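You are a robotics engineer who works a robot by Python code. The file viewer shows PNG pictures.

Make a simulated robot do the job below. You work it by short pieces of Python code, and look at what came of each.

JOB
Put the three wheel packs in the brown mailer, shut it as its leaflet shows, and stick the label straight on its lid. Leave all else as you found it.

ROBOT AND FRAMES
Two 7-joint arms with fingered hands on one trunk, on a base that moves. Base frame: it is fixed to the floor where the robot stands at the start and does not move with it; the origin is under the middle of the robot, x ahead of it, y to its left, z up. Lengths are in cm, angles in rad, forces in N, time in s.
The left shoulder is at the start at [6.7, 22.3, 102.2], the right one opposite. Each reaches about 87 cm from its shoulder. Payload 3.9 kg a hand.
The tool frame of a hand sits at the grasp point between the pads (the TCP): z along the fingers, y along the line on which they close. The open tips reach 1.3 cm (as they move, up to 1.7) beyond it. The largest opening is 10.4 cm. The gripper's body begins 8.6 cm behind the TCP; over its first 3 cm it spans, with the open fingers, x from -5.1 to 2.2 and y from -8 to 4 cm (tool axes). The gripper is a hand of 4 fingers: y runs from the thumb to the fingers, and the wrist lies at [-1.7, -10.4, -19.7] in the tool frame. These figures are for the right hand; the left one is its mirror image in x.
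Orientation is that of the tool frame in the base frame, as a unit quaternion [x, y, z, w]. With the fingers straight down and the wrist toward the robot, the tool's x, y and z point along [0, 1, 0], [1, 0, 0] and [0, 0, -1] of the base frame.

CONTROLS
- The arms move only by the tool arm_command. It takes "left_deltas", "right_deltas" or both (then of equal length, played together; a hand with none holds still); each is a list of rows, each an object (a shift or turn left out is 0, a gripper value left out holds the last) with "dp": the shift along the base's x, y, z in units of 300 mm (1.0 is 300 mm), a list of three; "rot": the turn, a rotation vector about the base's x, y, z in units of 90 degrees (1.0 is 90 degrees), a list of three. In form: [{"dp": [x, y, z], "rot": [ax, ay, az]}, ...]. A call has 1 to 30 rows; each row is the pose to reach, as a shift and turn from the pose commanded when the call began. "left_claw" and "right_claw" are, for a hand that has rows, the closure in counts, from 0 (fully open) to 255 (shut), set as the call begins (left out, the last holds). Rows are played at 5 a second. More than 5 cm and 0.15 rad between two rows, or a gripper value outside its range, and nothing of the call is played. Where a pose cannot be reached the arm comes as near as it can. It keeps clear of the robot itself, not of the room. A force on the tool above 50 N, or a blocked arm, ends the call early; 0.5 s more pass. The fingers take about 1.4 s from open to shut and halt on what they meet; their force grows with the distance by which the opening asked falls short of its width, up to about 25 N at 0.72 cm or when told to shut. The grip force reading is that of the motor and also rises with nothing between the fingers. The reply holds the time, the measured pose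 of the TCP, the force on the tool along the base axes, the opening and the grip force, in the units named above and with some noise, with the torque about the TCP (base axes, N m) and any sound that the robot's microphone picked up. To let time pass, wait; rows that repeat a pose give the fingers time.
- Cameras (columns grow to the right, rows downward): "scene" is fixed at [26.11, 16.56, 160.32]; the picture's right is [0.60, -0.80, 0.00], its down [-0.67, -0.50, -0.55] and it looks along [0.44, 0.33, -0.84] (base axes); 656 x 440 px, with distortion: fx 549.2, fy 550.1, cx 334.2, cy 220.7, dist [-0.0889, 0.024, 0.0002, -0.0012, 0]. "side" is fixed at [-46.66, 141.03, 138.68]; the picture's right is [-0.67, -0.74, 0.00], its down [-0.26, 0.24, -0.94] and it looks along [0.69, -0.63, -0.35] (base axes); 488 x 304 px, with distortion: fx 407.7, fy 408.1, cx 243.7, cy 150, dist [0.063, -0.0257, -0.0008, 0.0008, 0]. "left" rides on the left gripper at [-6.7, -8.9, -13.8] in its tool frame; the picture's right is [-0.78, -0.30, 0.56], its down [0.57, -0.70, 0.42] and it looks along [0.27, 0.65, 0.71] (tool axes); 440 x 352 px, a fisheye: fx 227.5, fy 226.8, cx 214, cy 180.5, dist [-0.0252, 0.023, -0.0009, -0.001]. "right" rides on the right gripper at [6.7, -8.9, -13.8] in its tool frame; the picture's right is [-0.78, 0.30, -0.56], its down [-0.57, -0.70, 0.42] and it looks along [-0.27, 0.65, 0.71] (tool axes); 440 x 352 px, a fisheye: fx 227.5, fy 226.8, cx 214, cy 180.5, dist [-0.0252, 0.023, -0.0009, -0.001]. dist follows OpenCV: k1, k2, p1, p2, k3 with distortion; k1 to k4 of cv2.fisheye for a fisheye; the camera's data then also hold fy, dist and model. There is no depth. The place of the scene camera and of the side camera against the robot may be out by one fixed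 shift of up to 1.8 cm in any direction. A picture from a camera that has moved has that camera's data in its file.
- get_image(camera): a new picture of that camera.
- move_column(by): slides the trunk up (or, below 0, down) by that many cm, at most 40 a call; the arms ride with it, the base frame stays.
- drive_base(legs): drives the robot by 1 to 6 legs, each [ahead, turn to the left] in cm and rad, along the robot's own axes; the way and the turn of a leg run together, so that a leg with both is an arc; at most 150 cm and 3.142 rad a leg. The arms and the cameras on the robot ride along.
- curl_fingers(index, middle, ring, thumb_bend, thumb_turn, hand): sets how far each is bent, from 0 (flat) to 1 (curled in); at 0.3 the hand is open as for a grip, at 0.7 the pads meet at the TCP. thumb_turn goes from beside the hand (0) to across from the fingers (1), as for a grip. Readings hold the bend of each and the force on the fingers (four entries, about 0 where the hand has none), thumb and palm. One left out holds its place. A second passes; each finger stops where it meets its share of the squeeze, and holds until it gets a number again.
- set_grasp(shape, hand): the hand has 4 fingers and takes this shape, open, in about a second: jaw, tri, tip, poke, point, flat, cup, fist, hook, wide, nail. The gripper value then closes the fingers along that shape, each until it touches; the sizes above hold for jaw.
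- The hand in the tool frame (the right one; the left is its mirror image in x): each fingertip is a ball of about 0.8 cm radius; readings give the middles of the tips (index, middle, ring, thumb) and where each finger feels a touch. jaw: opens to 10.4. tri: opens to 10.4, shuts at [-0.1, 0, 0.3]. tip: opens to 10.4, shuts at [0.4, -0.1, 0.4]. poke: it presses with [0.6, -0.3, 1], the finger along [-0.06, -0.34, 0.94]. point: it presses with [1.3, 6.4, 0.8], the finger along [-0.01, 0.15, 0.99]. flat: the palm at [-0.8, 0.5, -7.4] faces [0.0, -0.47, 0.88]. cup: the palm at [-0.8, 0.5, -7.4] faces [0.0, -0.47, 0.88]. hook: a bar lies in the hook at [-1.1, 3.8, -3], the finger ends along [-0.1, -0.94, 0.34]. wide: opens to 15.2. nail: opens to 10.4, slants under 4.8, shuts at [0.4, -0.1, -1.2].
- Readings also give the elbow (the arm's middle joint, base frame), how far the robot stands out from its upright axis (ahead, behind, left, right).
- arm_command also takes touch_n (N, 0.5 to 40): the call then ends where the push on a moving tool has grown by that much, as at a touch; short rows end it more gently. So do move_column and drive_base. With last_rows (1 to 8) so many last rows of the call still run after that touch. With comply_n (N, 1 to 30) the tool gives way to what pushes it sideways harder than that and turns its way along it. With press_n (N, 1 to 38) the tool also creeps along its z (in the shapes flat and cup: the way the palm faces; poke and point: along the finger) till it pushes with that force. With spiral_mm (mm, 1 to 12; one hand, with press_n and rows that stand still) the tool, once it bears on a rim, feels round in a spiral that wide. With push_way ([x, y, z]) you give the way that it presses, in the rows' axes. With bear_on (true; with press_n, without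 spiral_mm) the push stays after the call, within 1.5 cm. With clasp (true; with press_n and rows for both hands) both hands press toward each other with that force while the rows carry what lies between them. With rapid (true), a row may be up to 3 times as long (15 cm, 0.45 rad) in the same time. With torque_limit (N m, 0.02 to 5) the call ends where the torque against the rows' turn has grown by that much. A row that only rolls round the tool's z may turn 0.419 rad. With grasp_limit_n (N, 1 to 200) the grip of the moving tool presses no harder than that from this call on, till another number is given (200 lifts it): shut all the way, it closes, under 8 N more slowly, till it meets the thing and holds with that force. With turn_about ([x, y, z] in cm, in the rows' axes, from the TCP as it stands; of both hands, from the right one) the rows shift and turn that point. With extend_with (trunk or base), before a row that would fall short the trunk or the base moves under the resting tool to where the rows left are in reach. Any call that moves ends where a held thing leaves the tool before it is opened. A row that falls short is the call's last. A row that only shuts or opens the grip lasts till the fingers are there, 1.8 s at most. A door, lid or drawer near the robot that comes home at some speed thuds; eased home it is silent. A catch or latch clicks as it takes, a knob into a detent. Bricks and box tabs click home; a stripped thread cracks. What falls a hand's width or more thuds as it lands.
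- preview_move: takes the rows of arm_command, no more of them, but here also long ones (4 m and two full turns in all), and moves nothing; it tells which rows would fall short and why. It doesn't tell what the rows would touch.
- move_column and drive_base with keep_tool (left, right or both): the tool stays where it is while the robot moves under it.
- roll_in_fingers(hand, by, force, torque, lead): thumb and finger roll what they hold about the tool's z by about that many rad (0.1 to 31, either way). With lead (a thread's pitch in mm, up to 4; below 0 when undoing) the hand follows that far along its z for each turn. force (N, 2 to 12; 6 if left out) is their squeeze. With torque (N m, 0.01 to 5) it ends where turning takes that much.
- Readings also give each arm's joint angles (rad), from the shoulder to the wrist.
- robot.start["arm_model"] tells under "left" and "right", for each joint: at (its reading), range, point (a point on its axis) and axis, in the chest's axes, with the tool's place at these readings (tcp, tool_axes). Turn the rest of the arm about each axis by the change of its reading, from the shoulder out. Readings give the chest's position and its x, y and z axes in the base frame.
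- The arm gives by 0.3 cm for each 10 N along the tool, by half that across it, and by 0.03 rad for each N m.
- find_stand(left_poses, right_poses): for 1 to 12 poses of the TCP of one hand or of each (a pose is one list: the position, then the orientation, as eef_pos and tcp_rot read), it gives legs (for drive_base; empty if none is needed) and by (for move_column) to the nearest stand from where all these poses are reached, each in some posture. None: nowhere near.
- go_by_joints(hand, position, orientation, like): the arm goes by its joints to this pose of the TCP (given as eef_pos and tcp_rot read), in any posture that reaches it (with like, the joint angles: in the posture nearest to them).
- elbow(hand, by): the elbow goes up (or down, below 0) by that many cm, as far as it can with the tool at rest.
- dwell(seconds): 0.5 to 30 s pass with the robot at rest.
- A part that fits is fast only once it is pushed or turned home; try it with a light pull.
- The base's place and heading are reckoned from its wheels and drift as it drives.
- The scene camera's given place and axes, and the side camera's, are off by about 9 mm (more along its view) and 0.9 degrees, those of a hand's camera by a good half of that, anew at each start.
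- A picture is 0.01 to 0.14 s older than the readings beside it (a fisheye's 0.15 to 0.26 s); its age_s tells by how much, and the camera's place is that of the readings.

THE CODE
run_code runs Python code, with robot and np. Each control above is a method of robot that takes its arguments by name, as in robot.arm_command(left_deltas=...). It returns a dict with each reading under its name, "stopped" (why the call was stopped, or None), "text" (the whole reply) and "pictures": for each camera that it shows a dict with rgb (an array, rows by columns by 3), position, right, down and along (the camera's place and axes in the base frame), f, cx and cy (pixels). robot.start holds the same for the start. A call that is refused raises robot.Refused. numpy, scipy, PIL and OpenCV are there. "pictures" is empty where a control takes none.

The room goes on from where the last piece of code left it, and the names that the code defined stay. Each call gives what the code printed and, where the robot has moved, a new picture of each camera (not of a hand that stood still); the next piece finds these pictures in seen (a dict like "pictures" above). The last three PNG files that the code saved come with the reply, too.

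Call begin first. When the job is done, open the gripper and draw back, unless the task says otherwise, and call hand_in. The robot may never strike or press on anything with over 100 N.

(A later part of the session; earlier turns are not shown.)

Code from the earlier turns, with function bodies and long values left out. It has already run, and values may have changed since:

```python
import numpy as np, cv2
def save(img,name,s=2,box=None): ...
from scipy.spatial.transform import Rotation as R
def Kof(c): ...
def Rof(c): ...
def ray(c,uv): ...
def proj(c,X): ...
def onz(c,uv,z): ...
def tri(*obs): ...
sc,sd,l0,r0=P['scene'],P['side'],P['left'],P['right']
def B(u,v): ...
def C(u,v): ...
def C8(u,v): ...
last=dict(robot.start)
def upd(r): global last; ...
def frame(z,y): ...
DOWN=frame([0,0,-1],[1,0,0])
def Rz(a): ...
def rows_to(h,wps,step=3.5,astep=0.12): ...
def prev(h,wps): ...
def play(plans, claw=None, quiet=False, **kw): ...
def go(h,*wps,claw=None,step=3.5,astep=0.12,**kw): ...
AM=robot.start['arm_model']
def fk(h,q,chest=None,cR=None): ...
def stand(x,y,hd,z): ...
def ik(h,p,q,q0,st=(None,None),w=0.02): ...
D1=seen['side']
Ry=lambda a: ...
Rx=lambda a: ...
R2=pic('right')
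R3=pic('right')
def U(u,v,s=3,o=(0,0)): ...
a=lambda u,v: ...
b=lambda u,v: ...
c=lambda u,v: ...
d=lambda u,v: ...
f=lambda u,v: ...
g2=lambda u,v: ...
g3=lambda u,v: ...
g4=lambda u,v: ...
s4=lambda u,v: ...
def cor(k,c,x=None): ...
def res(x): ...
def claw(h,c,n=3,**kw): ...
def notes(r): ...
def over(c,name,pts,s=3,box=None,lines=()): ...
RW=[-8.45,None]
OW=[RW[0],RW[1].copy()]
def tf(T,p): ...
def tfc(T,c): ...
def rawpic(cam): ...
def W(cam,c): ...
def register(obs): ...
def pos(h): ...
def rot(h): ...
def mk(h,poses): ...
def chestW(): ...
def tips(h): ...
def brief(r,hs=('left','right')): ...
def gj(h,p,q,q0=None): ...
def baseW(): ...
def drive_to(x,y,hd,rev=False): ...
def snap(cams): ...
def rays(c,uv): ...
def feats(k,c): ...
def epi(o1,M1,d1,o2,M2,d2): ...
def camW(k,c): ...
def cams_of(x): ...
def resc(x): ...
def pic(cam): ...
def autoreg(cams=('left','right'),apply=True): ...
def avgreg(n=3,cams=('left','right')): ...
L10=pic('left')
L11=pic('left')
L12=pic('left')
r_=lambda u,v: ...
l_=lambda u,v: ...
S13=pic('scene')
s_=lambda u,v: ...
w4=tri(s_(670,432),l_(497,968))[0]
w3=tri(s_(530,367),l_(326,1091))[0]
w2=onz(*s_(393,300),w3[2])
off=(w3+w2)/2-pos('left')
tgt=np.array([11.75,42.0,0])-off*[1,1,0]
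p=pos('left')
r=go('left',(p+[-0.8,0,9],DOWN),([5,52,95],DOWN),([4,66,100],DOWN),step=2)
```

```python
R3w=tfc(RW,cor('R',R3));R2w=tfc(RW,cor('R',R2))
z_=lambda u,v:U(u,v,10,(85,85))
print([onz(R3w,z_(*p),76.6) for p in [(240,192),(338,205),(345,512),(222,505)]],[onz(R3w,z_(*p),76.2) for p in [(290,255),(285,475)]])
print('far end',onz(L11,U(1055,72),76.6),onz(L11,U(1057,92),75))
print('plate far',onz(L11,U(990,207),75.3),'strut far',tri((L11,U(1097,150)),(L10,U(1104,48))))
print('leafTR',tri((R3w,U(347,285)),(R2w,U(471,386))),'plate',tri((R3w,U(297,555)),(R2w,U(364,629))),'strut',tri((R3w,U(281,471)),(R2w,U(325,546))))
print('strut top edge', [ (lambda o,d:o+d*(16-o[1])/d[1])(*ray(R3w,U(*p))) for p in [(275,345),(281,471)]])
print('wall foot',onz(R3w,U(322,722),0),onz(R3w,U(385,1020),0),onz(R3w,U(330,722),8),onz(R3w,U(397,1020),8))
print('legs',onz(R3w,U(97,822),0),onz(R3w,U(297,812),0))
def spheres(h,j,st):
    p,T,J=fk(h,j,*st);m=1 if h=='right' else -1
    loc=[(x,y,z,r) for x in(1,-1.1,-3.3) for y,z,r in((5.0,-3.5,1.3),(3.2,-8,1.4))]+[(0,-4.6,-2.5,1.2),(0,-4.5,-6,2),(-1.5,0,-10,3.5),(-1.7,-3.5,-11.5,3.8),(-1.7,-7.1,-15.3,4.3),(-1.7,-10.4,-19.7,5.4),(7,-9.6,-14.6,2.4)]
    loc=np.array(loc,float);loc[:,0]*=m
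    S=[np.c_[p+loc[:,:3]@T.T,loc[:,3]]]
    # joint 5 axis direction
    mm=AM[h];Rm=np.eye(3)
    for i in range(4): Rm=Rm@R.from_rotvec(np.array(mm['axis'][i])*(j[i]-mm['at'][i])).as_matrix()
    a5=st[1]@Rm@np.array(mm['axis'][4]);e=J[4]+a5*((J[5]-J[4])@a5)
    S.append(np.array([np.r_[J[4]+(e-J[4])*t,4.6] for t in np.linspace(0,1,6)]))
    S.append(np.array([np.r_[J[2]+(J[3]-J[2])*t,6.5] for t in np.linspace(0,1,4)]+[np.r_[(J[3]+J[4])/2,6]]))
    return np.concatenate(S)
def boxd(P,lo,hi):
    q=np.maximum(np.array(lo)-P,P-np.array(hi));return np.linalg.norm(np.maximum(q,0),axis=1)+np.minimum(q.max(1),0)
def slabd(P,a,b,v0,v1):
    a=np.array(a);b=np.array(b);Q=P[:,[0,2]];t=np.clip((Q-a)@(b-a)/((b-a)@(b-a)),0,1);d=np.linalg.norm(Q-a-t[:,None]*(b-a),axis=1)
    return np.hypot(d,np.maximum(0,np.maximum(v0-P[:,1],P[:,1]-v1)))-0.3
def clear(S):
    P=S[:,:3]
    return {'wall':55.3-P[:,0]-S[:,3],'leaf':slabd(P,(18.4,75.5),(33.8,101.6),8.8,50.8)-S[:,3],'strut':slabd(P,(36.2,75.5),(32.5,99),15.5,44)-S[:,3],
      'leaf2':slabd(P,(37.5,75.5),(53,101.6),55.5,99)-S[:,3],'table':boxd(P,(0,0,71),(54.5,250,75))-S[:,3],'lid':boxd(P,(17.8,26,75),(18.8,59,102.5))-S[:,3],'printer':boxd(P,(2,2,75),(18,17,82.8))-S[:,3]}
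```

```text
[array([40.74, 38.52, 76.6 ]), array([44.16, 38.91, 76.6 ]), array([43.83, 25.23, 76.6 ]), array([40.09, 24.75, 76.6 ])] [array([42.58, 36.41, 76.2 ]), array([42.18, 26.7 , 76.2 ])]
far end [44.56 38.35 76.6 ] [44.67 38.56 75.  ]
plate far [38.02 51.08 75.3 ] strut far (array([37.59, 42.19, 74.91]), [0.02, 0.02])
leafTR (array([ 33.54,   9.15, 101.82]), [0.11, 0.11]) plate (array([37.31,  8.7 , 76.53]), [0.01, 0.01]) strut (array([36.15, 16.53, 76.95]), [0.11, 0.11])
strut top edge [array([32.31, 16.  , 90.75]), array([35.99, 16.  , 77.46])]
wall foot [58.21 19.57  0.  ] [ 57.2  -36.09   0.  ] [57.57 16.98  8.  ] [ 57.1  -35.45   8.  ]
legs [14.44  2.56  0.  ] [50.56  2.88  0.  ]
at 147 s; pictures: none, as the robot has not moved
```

```python
from scipy.optimize import minimize
_clear=clear
def clear(S):
    c=_clear(S);c['wall']=57-S[:,0]-S[:,3];return c
def handclear(h,p,q):
    m=1 if h=='right' else -1;T=q.as_matrix()
    loc=np.array([(x,y,z,r) for x in(1,-1.1,-3.3) for y,z,r in((5.0,-3.5,1.3),(3.2,-8,1.4))]+[(0,-4.6,-2.5,1.2),(0,-4.5,-6,2),(-1.5,0,-10,3.5),(-1.7,-3.5,-11.5,3.8),(-1.7,-7.1,-15.3,4.3),(-1.7,-10.4,-19.7,5.4),(7,-9.6,-14.6,2.4)],float);loc[:,0]*=m
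    c=clear(np.c_[p+loc[:,:3]@T.T,loc[:,3]]);return {k:round(float(v.min()),1) for k,v in c.items() if k in('wall','leaf','strut')}
def qgrasp(thumbwall,yaw,tiltv,tiltu=0):
    return Rz(yaw)*Rx(tiltv)*Ry(tiltu)*(Rz(180) if thumbwall else Rz(0))*DOWN
for h in ('right','left'):
  for tw,yaw,tv,tu in [(1,0,0,0),(1,0,0,-5),(1,-15,0,-5),(1,-15,20,-5),(1,-15,30,-5),(1,-20,35,0),(1,-10,20,-5),(0,20,30,5)]:
    print(h,tw,yaw,tv,tu,handclear(h,np.array([42.3,30,76.4]),qgrasp(tw,yaw,tv,tu)),qgrasp(tw,yaw,tv,tu).apply([0,0,1]))
```

```text
right 1 0 0 0 {'wall': -1.1, 'leaf': 11.2, 'strut': 0.2} [ 0.  0. -1.]
right 1 0 0 -5 {'wall': 0.7, 'leaf': 10.5, 'strut': -0.2} [ 0.09  0.   -1.  ]
right 1 -15 0 -5 {'wall': 0.5, 'leaf': 10.9, 'strut': -0.3} [ 0.08 -0.02 -1.  ]
right 1 -15 20 -5 {'wall': 2.4, 'leaf': 10.1, 'strut': -0.6} [ 0.17  0.31 -0.94]
right 1 -15 30 -5 {'wall': 3.2, 'leaf': 10.0, 'strut': -0.8} [ 0.21  0.46 -0.86]
right 1 -20 35 0 {'wall': 2.9, 'leaf': 10.4, 'strut': -0.7} [ 0.2   0.54 -0.82]
right 1 -10 20 -5 {'wall': 1.7, 'leaf': 10.3, 'strut': -0.5} [ 0.14  0.32 -0.94]
right 0 20 30 5 {'wall': 6.9, 'leaf': 2.3, 'strut': -1.1} [-0.25  0.44 -0.86]
left 1 0 0 0 {'wall': -1.1, 'leaf': 11.2, 'strut': 0.2} [ 0.  0. -1.]
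left 1 0 0 -5 {'wall': 0.7, 'leaf': 10.5, 'strut': -0.2} [ 0.09  0.   -1.  ]
left 1 -15 0 -5 {'wall': 1.4, 'leaf': 10.2, 'strut': -0.8} [ 0.08 -0.02 -1.  ]
left 1 -15 20 -5 {'wall': 3.2, 'leaf': 10.0, 'strut': -1.3} [ 0.17  0.31 -0.94]
left 1 -15 30 -5 {'wall': 4.0, 'leaf': 10.2, 'strut': -1.4} [ 0.21  0.46 -0.86]
left 1 -20 35 0 {'wall': 3.9, 'leaf': 10.5, 'strut': -1.5} [ 0.2   0.54 -0.82]
left 1 -10 20 -5 {'wall': 2.3, 'leaf': 10.4, 'strut': -1.0} [ 0.14  0.32 -0.94]
left 0 20 30 5 {'wall': 7.6, 'leaf': 0.6, 'strut': -1.7} [-0.25  0.44 -0.86]
at 147 s; pictures: none, as the robot has not moved
```

```python
sdw=tfc(RW,cor('D',sd));D1w=tfc(RW,cor('D',D1))
print('shelf foot',onz(D1w,(387,238),0),'bin foot',onz(D1w,(353,217),0),'shelf board',onz(D1w,(470,258),12))
r=upd(robot.set_grasp(shape='wide',hand='right'));print(r['right_gripper_width'],r['right_fingertips'],r['right_bend'])
for cc in (0,15,30,50,80):
    r=claw('right',cc);print(cc,r['right_gripper_width'],r['right_bend'],r['right_fingertips'])
r=claw('right',25)
save(pic('right'),'a.png',3)
```

```text
shelf foot [-10.89 -76.41   0.  ] bin foot [ 15.86 -86.95   0.  ] shelf board [-55.81 -65.86  12.  ]
14.43 [[1.55, 8.09, -1.38], [-1.12, 7.83, -0.96], [-3.66, 7.97, -1.41], [0.02, -8.19, -1.23]] [0.15, 0.19, 0.15, 0.0, 0.96]
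0 15.07 [0.14, 0.16, 0.12, 0.0, 0.96] [[1.48, 8.24, -1.38], [-1.07, 8.34, -1.33], [-3.74, 8.46, -1.65], [0.0, -8.27, -1.51]]
15 14.37 [0.17, 0.19, 0.16, 0.0, 0.96] [[1.5, 7.9, -1.1], [-1.1, 8.03, -0.84], [-3.65, 7.94, -1.31], [-0.04, -8.05, -1.05]]
30 13.46 [0.21, 0.22, 0.2, 0.0, 0.96] [[1.41, 7.38, -0.72], [-1.07, 7.51, -0.44], [-3.54, 7.38, -0.93], [0.0, -7.66, -0.72]]
50 12.23 [0.26, 0.25, 0.24, 0.0, 0.97] [[1.31, 6.76, -0.18], [-1.1, 6.85, -0.22], [-3.55, 6.86, -0.47], [-0.01, -6.85, -0.5]]
80 10.36 [0.31, 0.3, 0.3, 0.34, 0.98] [[1.22, 5.77, 0.37], [-1.1, 5.87, 0.36], [-3.48, 6.0, -0.03], [0.01, -6.01, 0.09]]
at 156 s; pictures: scene, right, side, a.png
```

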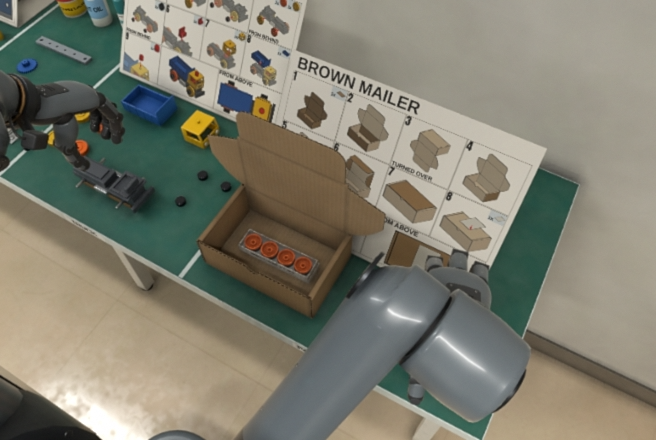

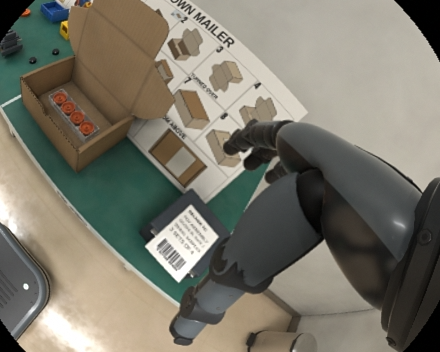

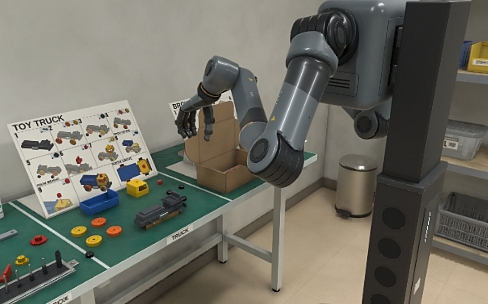

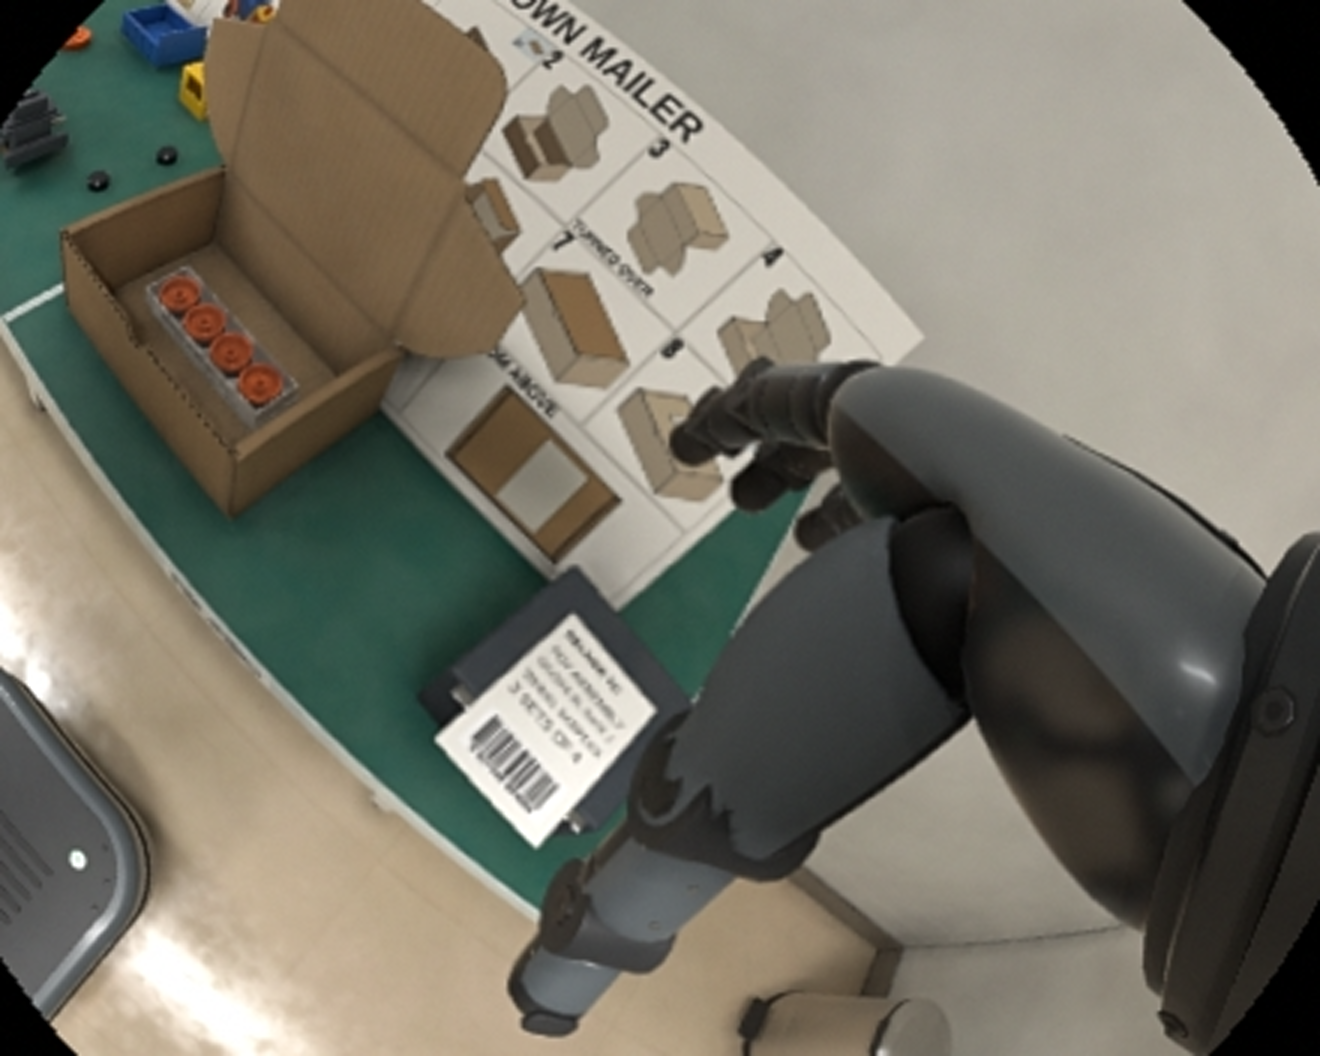

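```python
def evalpose(h,p,q,st,seeds=None):
    out=[]
    for sw in (-1.0,-0.5,0,0.5):
        q0=np.array([0.8,0.25-0.3*min(sw,0),sw,1.2,0.,-0.8,0.3-sw*.7])
        j,e,ea=ik(h,np.array(p,float),q,q0,st)
        if e>0.2: out.append('  unreach %.1f'%e);continue
        S=spheres(h,j,st);c=clear(S)
        out.append('  j%s elbow%s %s'%(j,fk(h,j,*st)[2][3].round(0),{k:round(float(v.min()),1) for k,v in c.items() if k in('wall','leaf','strut')}))
    print('\n'.join(out))
Q3=Rz(-2)*Ry(8)*Rz(90)*DOWN
print(Q3.as_matrix())
for s_ in [(5,-25,70,122),(8,-25,80,125),(10,-25,90,128)]:
    print(s_);evalpose('right',[42.3,31.7,75.6],Q3,stand(*s_))
```

```text
[[-0.99  0.03 -0.14]
 [ 0.03  1.    0.  ]
 [ 0.14 -0.   -0.99]]
(5, -25, 70, 122)
  j[ 0.68  0.7  -1.02  1.32  0.82 -0.62  0.53] elbow[ 49. -12. 106.] {'wall': 1.8, 'leaf': 5.1, 'strut': 0.6}
  j[ 0.49  0.44 -0.56  1.27  0.64 -0.84  0.21] elbow[ 43. -13. 100.] {'wall': 5.2, 'leaf': 4.0, 'strut': 0.6}
  j[ 0.44  0.13 -0.16  1.23  0.41 -0.99 -0.09] elbow[ 36. -12.  97.] {'wall': 5.2, 'leaf': 2.6, 'strut': 0.6}
  j[ 0.49 -0.11  0.17  1.18  0.19 -1.05 -0.32] elbow[ 30. -10.  98.] {'wall': 5.2, 'leaf': 0.1, 'strut': 0.1}
(8, -25, 80, 125)
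  j[ 0.55  0.89 -1.08  1.43  0.62 -0.5   0.86] elbow[ 53. -10. 109.] {'wall': -2.6, 'leaf': 5.5, 'strut': 0.6}
  j[ 0.3   0.58 -0.54  1.41  0.57 -0.76  0.38] elbow[ 47. -13. 102.] {'wall': 3.5, 'leaf': 4.5, 'strut': 0.6}
  j[ 0.25  0.21 -0.11  1.37  0.38 -0.94 -0.01] elbow[ 38. -13.  98.] {'wall': 5.2, 'leaf': 3.3, 'strut': 0.6}
  j[ 0.33 -0.1   0.28  1.33  0.16 -1.03 -0.33] elbow[ 30. -10.  99.] {'wall': 5.2, 'leaf': 0.0, 'strut': 0.2}
(10, -25, 90, 128)
  j[ 0.34  1.01 -1.    1.47  0.41 -0.42  1.1 ] elbow[ 55.  -8. 112.] {'wall': -4.3, 'leaf': 5.5, 'strut': 0.6}
  j[ 0.11  0.69 -0.47  1.47  0.5  -0.65  0.53] elbow[ 49. -12. 105.] {'wall': 1.0, 'leaf': 5.1, 'strut': 0.6}
  j[ 0.07  0.26 -0.01  1.44  0.37 -0.87  0.04] elbow[ 40. -13. 100.] {'wall': 5.2, 'leaf': 3.4, 'strut': 0.6}
  j[ 0.19 -0.07  0.38  1.42  0.2  -0.98 -0.32] elbow[ 31. -10. 100.] {'wall': 5.2, 'leaf': -0.1, 'strut': 0.4}
at 156 s; pictures: none, as the robot has not moved
```

```python
def inbase(p,q):
    x,y,hd=baseW();return np.array([x,y,0])+Rz(hd).apply(p),Rz(hd)*q
r=go('left',inbase([48,22,106],Ry(-15)*DOWN));notes(r)
r=go('right',inbase([50,-22,106],Ry(-15)*DOWN));notes(r)
r=upd(robot.move_column(by=8))
for h in ('left','right'):
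    r=upd(robot.elbow(hand=h,by=-8));notes(r);print(r[h+'_joint angles'],tf(OW,r[h+'_elbow']))
print(last['stands out'],baseW(),last['chest position'])
```

```text
t 157.3 stopped=None
 left p[  9.48  63.74 106.11] z[ 0.26 -0.01 -0.97] y[ 0.97 -0.01  0.26] F[ 0.1 -0.3  0.8] w4.16 g0.0 ff[0.0, 0.0, 0.0, 0.0, 0.0, 0.0]
   > left joints allow a turn about the tool's z of: [4.363, -1.396]
t 158.6 stopped=None
 right p[ 10.74  19.82 106.04] z[ 0.26 -0.01 -0.97] y[ 0.97 -0.01  0.26] F[-0.4  0.6  0.3] w13.70 g0.1 ff[0.0, 0.0, 0.0, 0.0, 0.0, 0.1]
   > right joints allow a turn about the tool's z of: [0.698, -4.363]
   > left hand out of reach, approached as far as the arm can: row 1
[-0.112, 0.178, -0.246, 2.463, -0.087, -1.436, 0.274] [-32.31  68.84 108.46]
   > right hand out of reach, approached as far as the arm can: row 1
[-0.059, 0.108, -0.199, 2.407, -0.093, -1.44, 0.204] [-31.15  17.58 108.45]
[58.4, 24.4, 32.8, 30.5] (np.float64(-38.929843047613936), np.float64(42.27310720189533), np.float64(-0.39443838494078065)) [6.29, 42.97, 137.14]
at 162 s; pictures: scene, right, left, side
```

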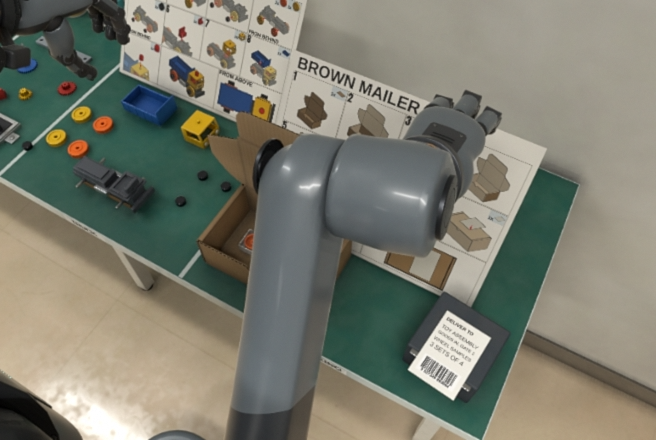

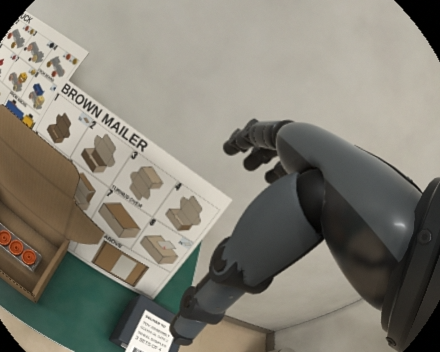

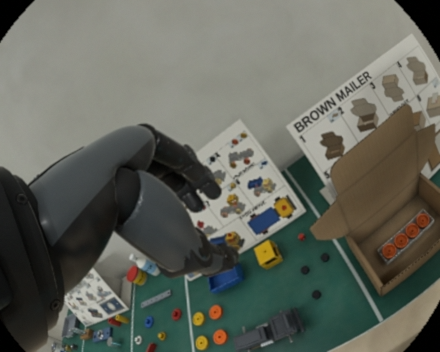

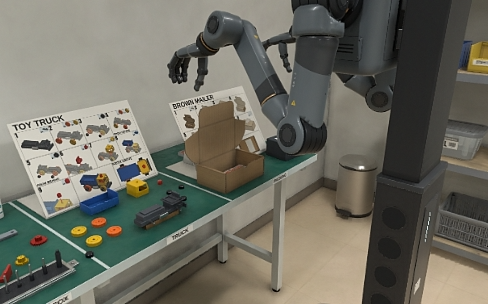

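```python
def legs(L):
    r=upd(robot.drive_base(legs=[[float(a),float(np.radians(b))] for a,b in L]));print(r['stopped'],np.round(baseW(),1));notes(r);return r
x,y,hd=baseW()
legs([[0,95-hd],[-62,0]])
x,y,hd=baseW()
legs([[0,155-hd]])
save(pic('side'),'a.png',2)
```

```text
None [-31.8 -18.   97. ]
None [-31.7 -18.3 155. ]
at 173 s; pictures: scene, right, left, side, a.png
```

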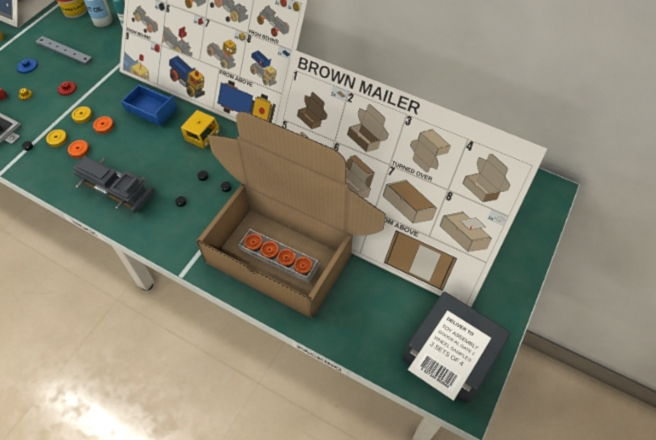

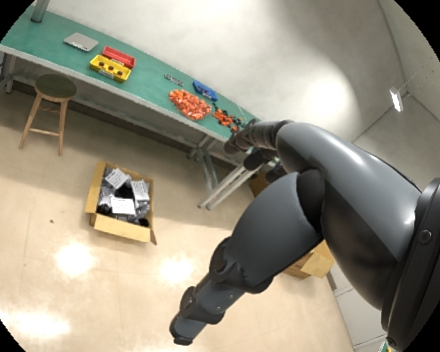

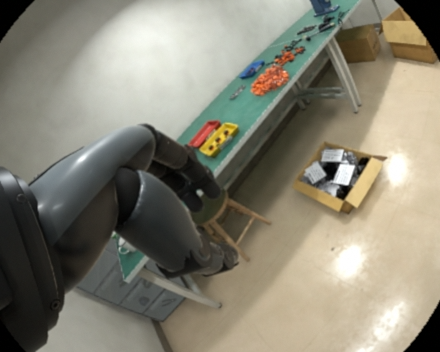

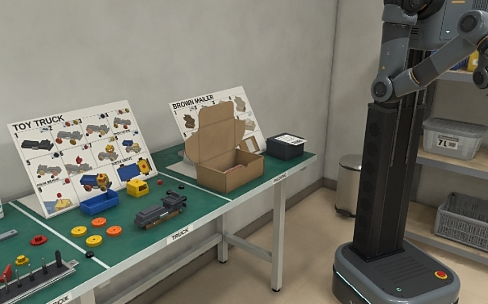

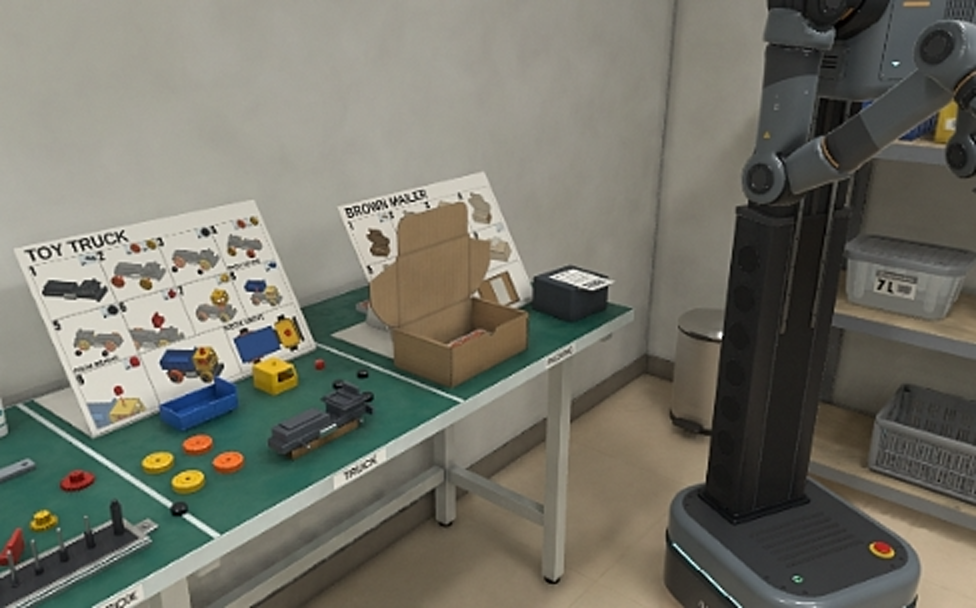

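```python
legs([[-36,0]])
x,y,hd=baseW()
legs([[0,70-hd]])
autoreg();brief(last)
save(pic('right'),'a.png',3);save(pic('side'),'b.png',2)
```

```text
None [  0.7 -33.6 154.3]
None [  0.6 -33.8  70.5]
autoreg [ -8.99 -52.75   0.04] inliers 162 of 247 rms 0.29
base [  0.57 -33.85  70.54] -> [ -0.89 -35.04  70.14]
t 179.1 stopped=None
 left p[ -4.45  17.89 114.12] z[ 0.09  0.25 -0.96] y[0.33 0.91 0.26] F[-0.2 -0.4 -0.3] w4.16 g0.2 ff[0.0, 0.1, 0.0, 0.1, 0.0, 0.1]
 right p[ 37.38   4.3  114.06] z[ 0.09  0.24 -0.97] y[0.33 0.91 0.26] F[-0.5  0.5  0. ] w13.70 g0.0 ff[0.1, 0.0, 0.1, 0.0, 0.1, 0.0]
at 179 s; pictures: scene, right, left, side, a.png, b.png
```

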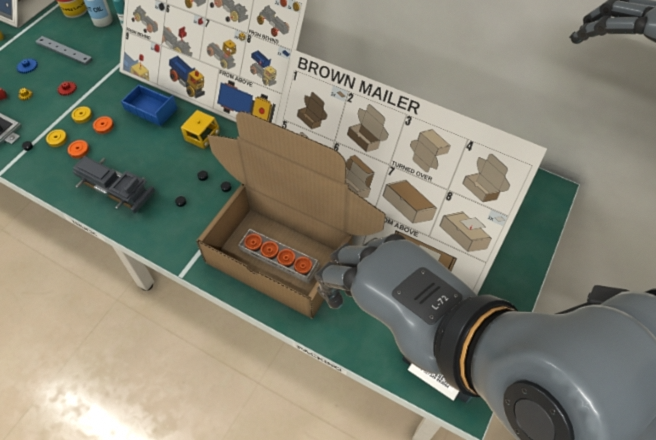

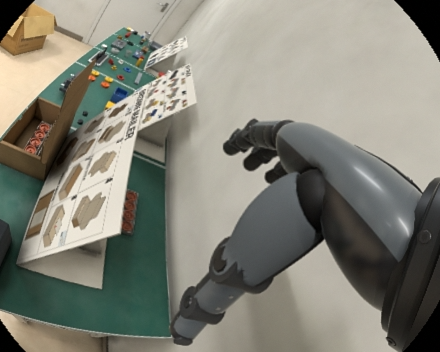

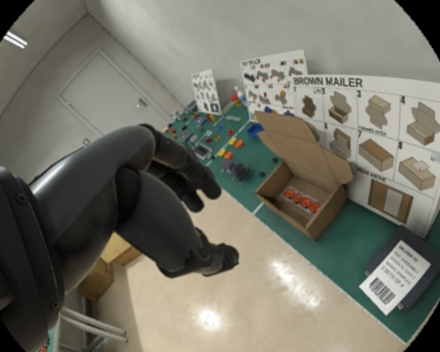

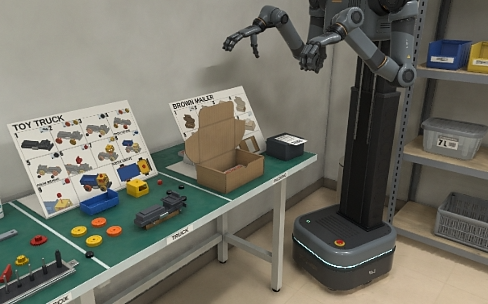

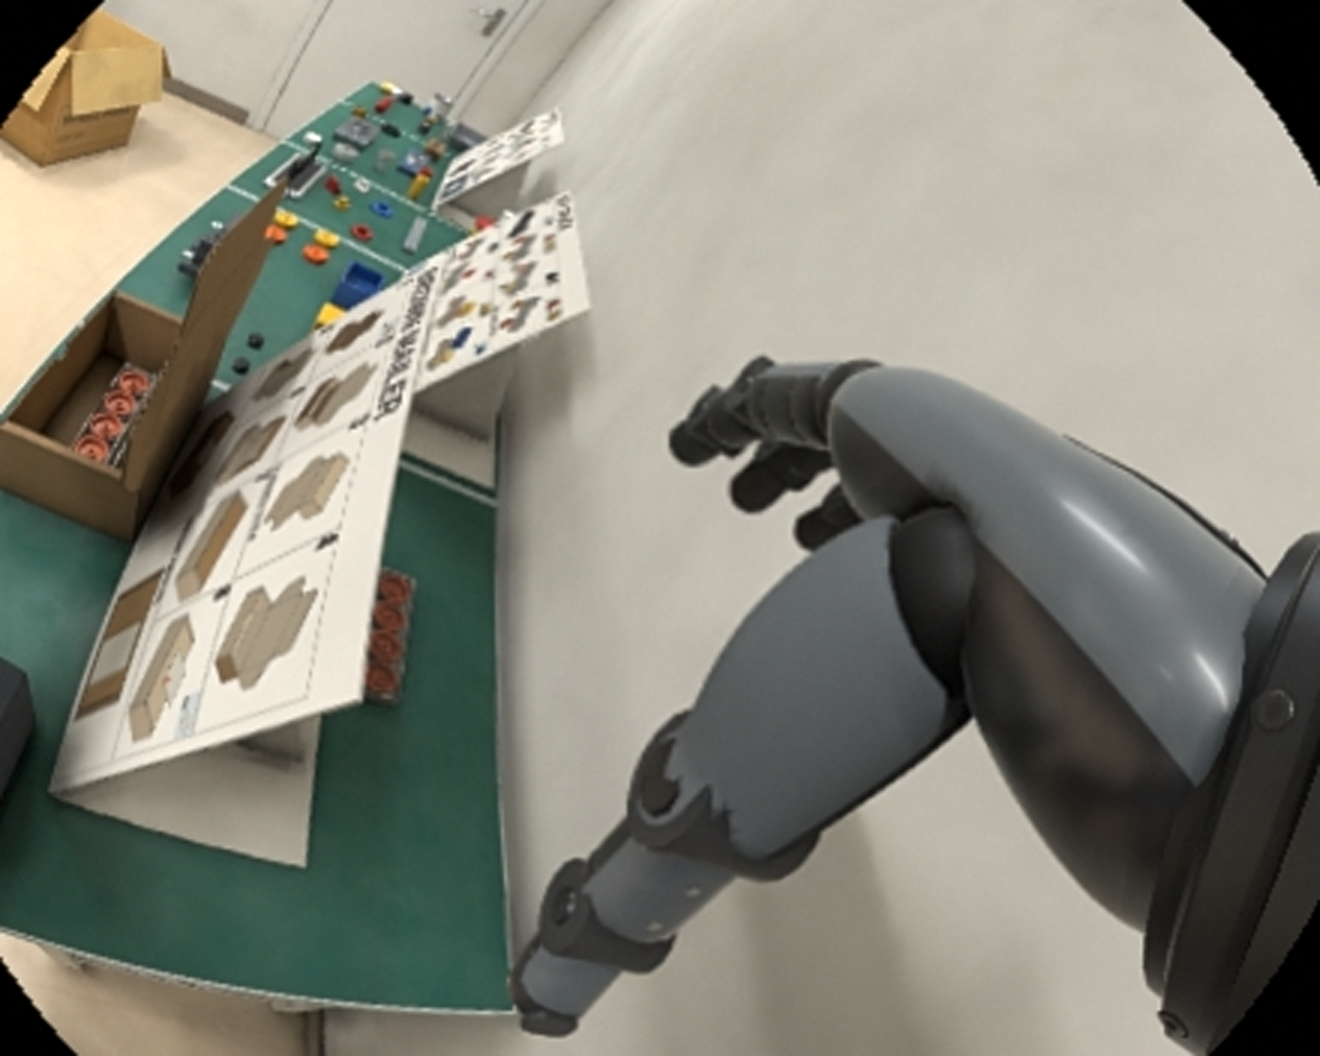

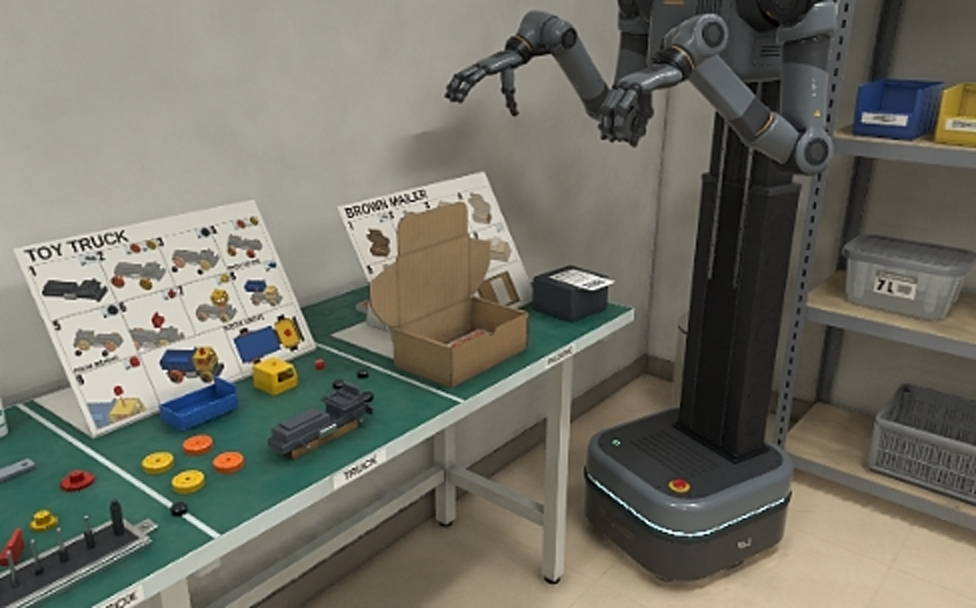

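```python
print('leg',onz(D1w,(276,291),0))
legs([[12,0]])
autoreg()
def status(h):
    j=np.array(last[h+'_joint angles']);S=spheres(h,j,chestW());c=clear(S)
    print(h,'j',j,'elbow',tf(OW,last[h+'_elbow']).round(0),{k:round(float(v.min()),1) for k,v in c.items()},'chest z',last['chest position'][2])
status('right')
r=go('right',([43,20,111],Q3),step=2.5,claw=0);notes(r);status('right')
r=upd(robot.move_column(by=-10,keep_tool='right'));notes(r);status('right');status('left')
R14=pic('right');save(R14,'a.png',3);save(pic('side'),'b.png',4,(140,0,440,220))
```

```text
leg [14.05  6.09  0.  ]
None [  3.8 -24.   70.1]
autoreg [ -8.91 -52.86   0.22] inliers 224 of 287 rms 0.36
base [  3.8  -24.02  70.08] -> [  3.72 -23.76  70.16]
right j [-0.06  0.11 -0.2   2.4  -0.09 -1.44  0.2 ] elbow [ 29. -25. 108.] {'wall': 10.1, 'leaf': 13.1, 'strut': 16.7, 'leaf2': 39.9, 'table': 35.0, 'lid': 27.3, 'printer': 31.4} chest z 137.05
t 182.3 stopped=None
 right p[ 42.92  20.05 110.97] z[-0.14  0.   -0.99] y[ 0.04  1.   -0.  ] F[ 0.1  0.4 -0.3] w15.19 g0.1 ff[0.1, 0.0, 0.1, 0.1, 0.0, 0.0]
   > right joints allow a turn about the tool's z of: [1.396, -3.491]
right j [ 0.24  0.26  0.01  2.08  0.5  -1.65  0.03] elbow [ 37. -18. 110.] {'wall': 4.7, 'leaf': 13.5, 'strut': 16.3, 'leaf2': 32.0, 'table': 33.3, 'lid': 25.3, 'printer': 32.3} chest z 137.08
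right j [ 0.45  0.3   0.08  2.13  0.58 -1.89  0.14] elbow [ 39. -12. 104.] {'wall': 4.6, 'leaf': 12.7, 'strut': 16.5, 'leaf2': 32.0, 'table': 25.0, 'lid': 25.5, 'printer': 26.6} chest z 127.33
left j [-0.12  0.18 -0.25  2.46 -0.09 -1.42  0.28] elbow [-20.  -9.  99.] {'wall': 53.1, 'leaf': 29.7, 'strut': 30.7, 'leaf2': 51.5, 'table': 25.4, 'lid': 16.0, 'printer': 21.1} chest z 127.33
at 184 s; pictures: scene, right, left, side, a.png, b.png
```

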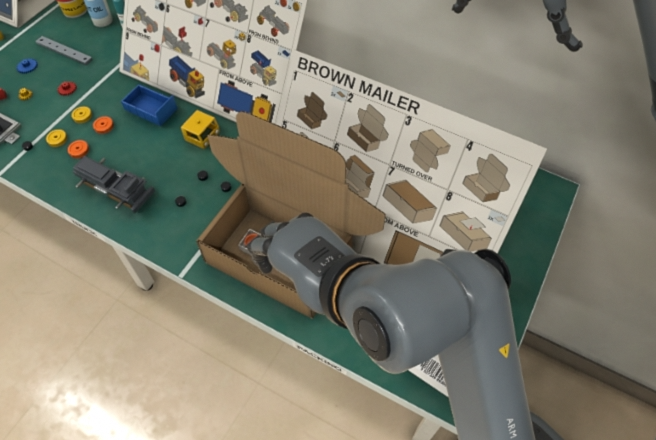

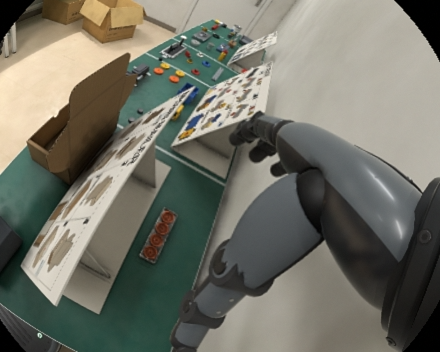

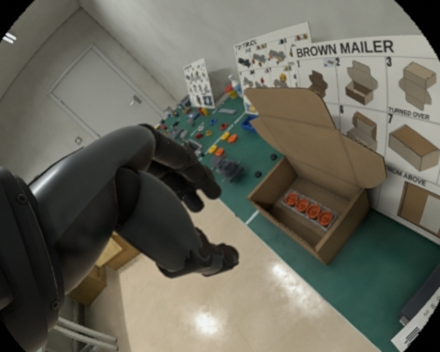

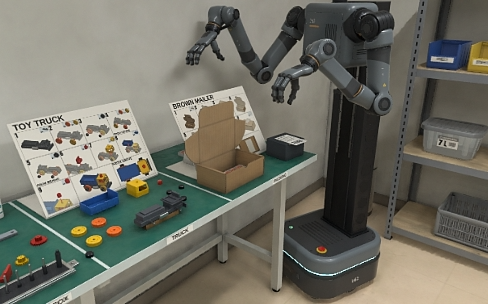

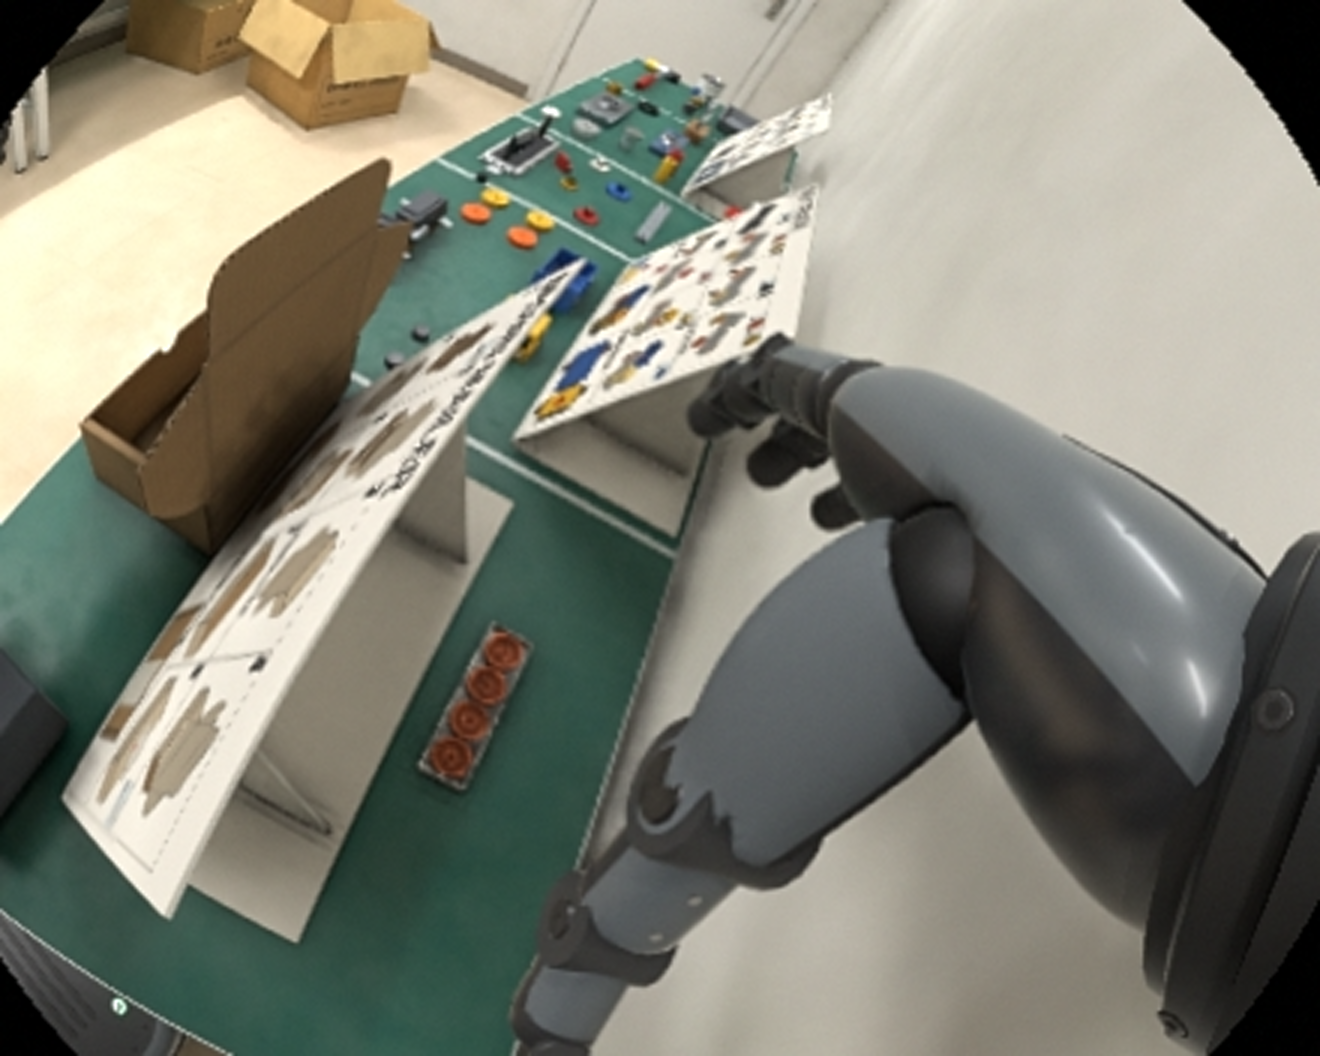

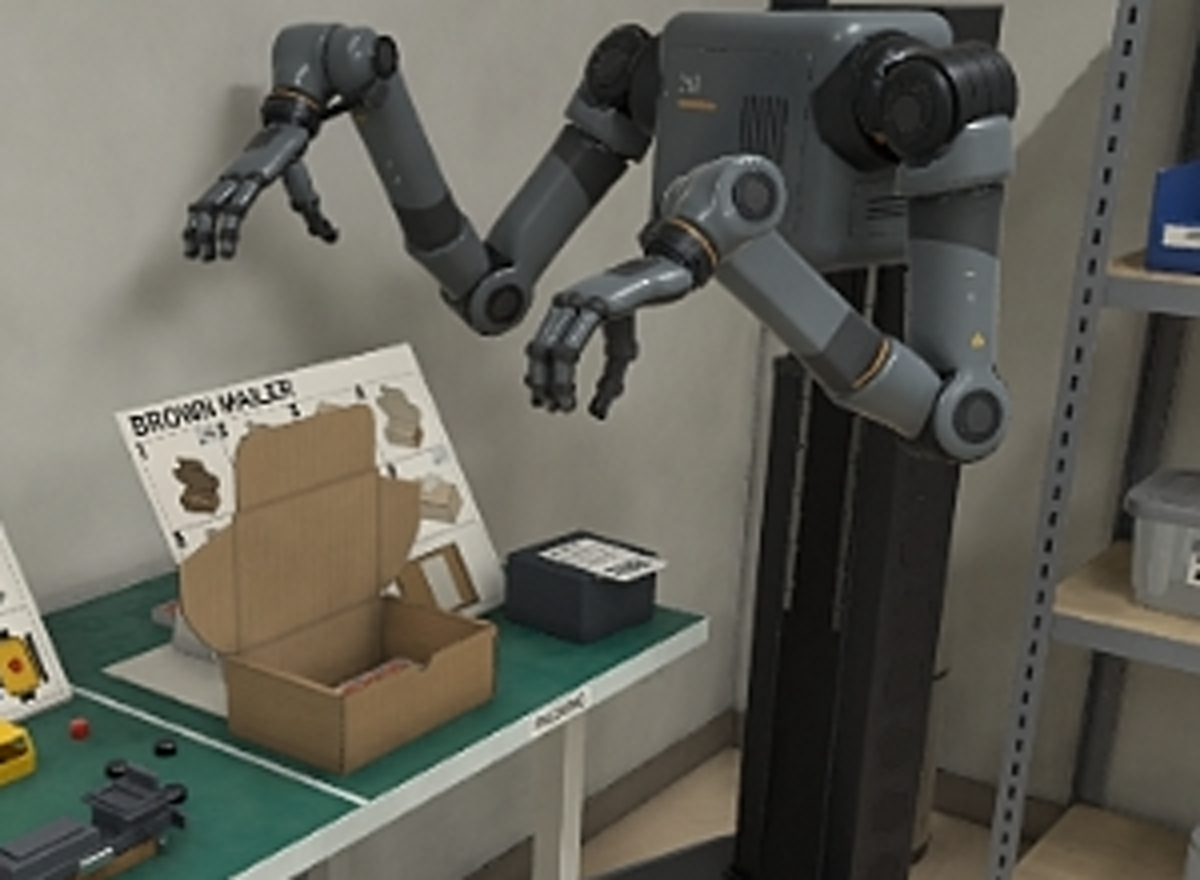

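```python
print([onz(R14,U(*p),76.2) for p in [(450,759),(505,652)]],[onz(R14,U(*p),76.6) for p in [(419,767),(463,787),(534,644),(495,624)]])
r=go('right',([44,30,100],Q3),step=2.5);notes(r);status('right')
r=upd(robot.move_column(by=-4));status('right')
r=go('right',([43.5,31.5,88],Q3),step=1.0,touch_n=4);notes(r);status('right')
R15=pic('right');save(R15,'a.png',3);save(pic('side'),'b.png',4,(140,0,440,220))
```

```text
[array([42.81, 26.42, 76.2 ]), array([43.35, 36.57, 76.2 ])] [array([40.95, 24.68, 76.6 ]), array([44.44, 24.78, 76.6 ]), array([45.2 , 38.23, 76.6 ]), array([41.64, 38.21, 76.6 ])]
t 186.0 stopped=None
 right p[44.12 29.91 99.99] z[-0.14  0.   -0.99] y[ 0.03  1.   -0.  ] F[-0.2  0.1  0. ] w15.19 g0.2 ff[0.0, 0.0, 0.0, 0.0, 0.0, 0.1]
   > right joints allow a turn about the tool's z of: [2.618, -1.571]
right j [ 0.5   0.27 -0.05  1.67  0.5  -1.49  0.02] elbow [ 38. -11. 105.] {'wall': 3.3, 'leaf': 7.2, 'strut': 10.6, 'leaf2': 19.5, 'table': 24.8, 'lid': 22.1, 'printer': 25.7} chest z 127.44
right j [ 0.5   0.27 -0.04  1.68  0.5  -1.49  0.02] elbow [ 38. -10. 100.] {'wall': 3.4, 'leaf': 4.6, 'strut': 9.6, 'leaf2': 19.3, 'table': 21.0, 'lid': 20.3, 'printer': 23.0} chest z 123.27
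t 190.7 stopped=None
 right p[43.59 31.55 87.84] z[-0.14  0.   -0.99] y[0.03 1.   0.  ] F[ 0.  -0.6 -0.2] w15.19 g0.1 ff[0.0, 0.0, 0.0, 0.0, 0.1, 0.0]
   > right joints allow a turn about the tool's z of: [2.269, -1.396]
right j [ 0.45  0.23 -0.1   1.51  0.47 -1.28 -0.04] elbow [ 37. -11.  99.] {'wall': 3.9, 'leaf': 1.6, 'strut': 4.6, 'leaf2': 17.4, 'table': 14.1, 'lid': 17.6, 'printer': 21.3} chest z 123.25
at 191 s; pictures: scene, right, left, side, a.png, b.png
```

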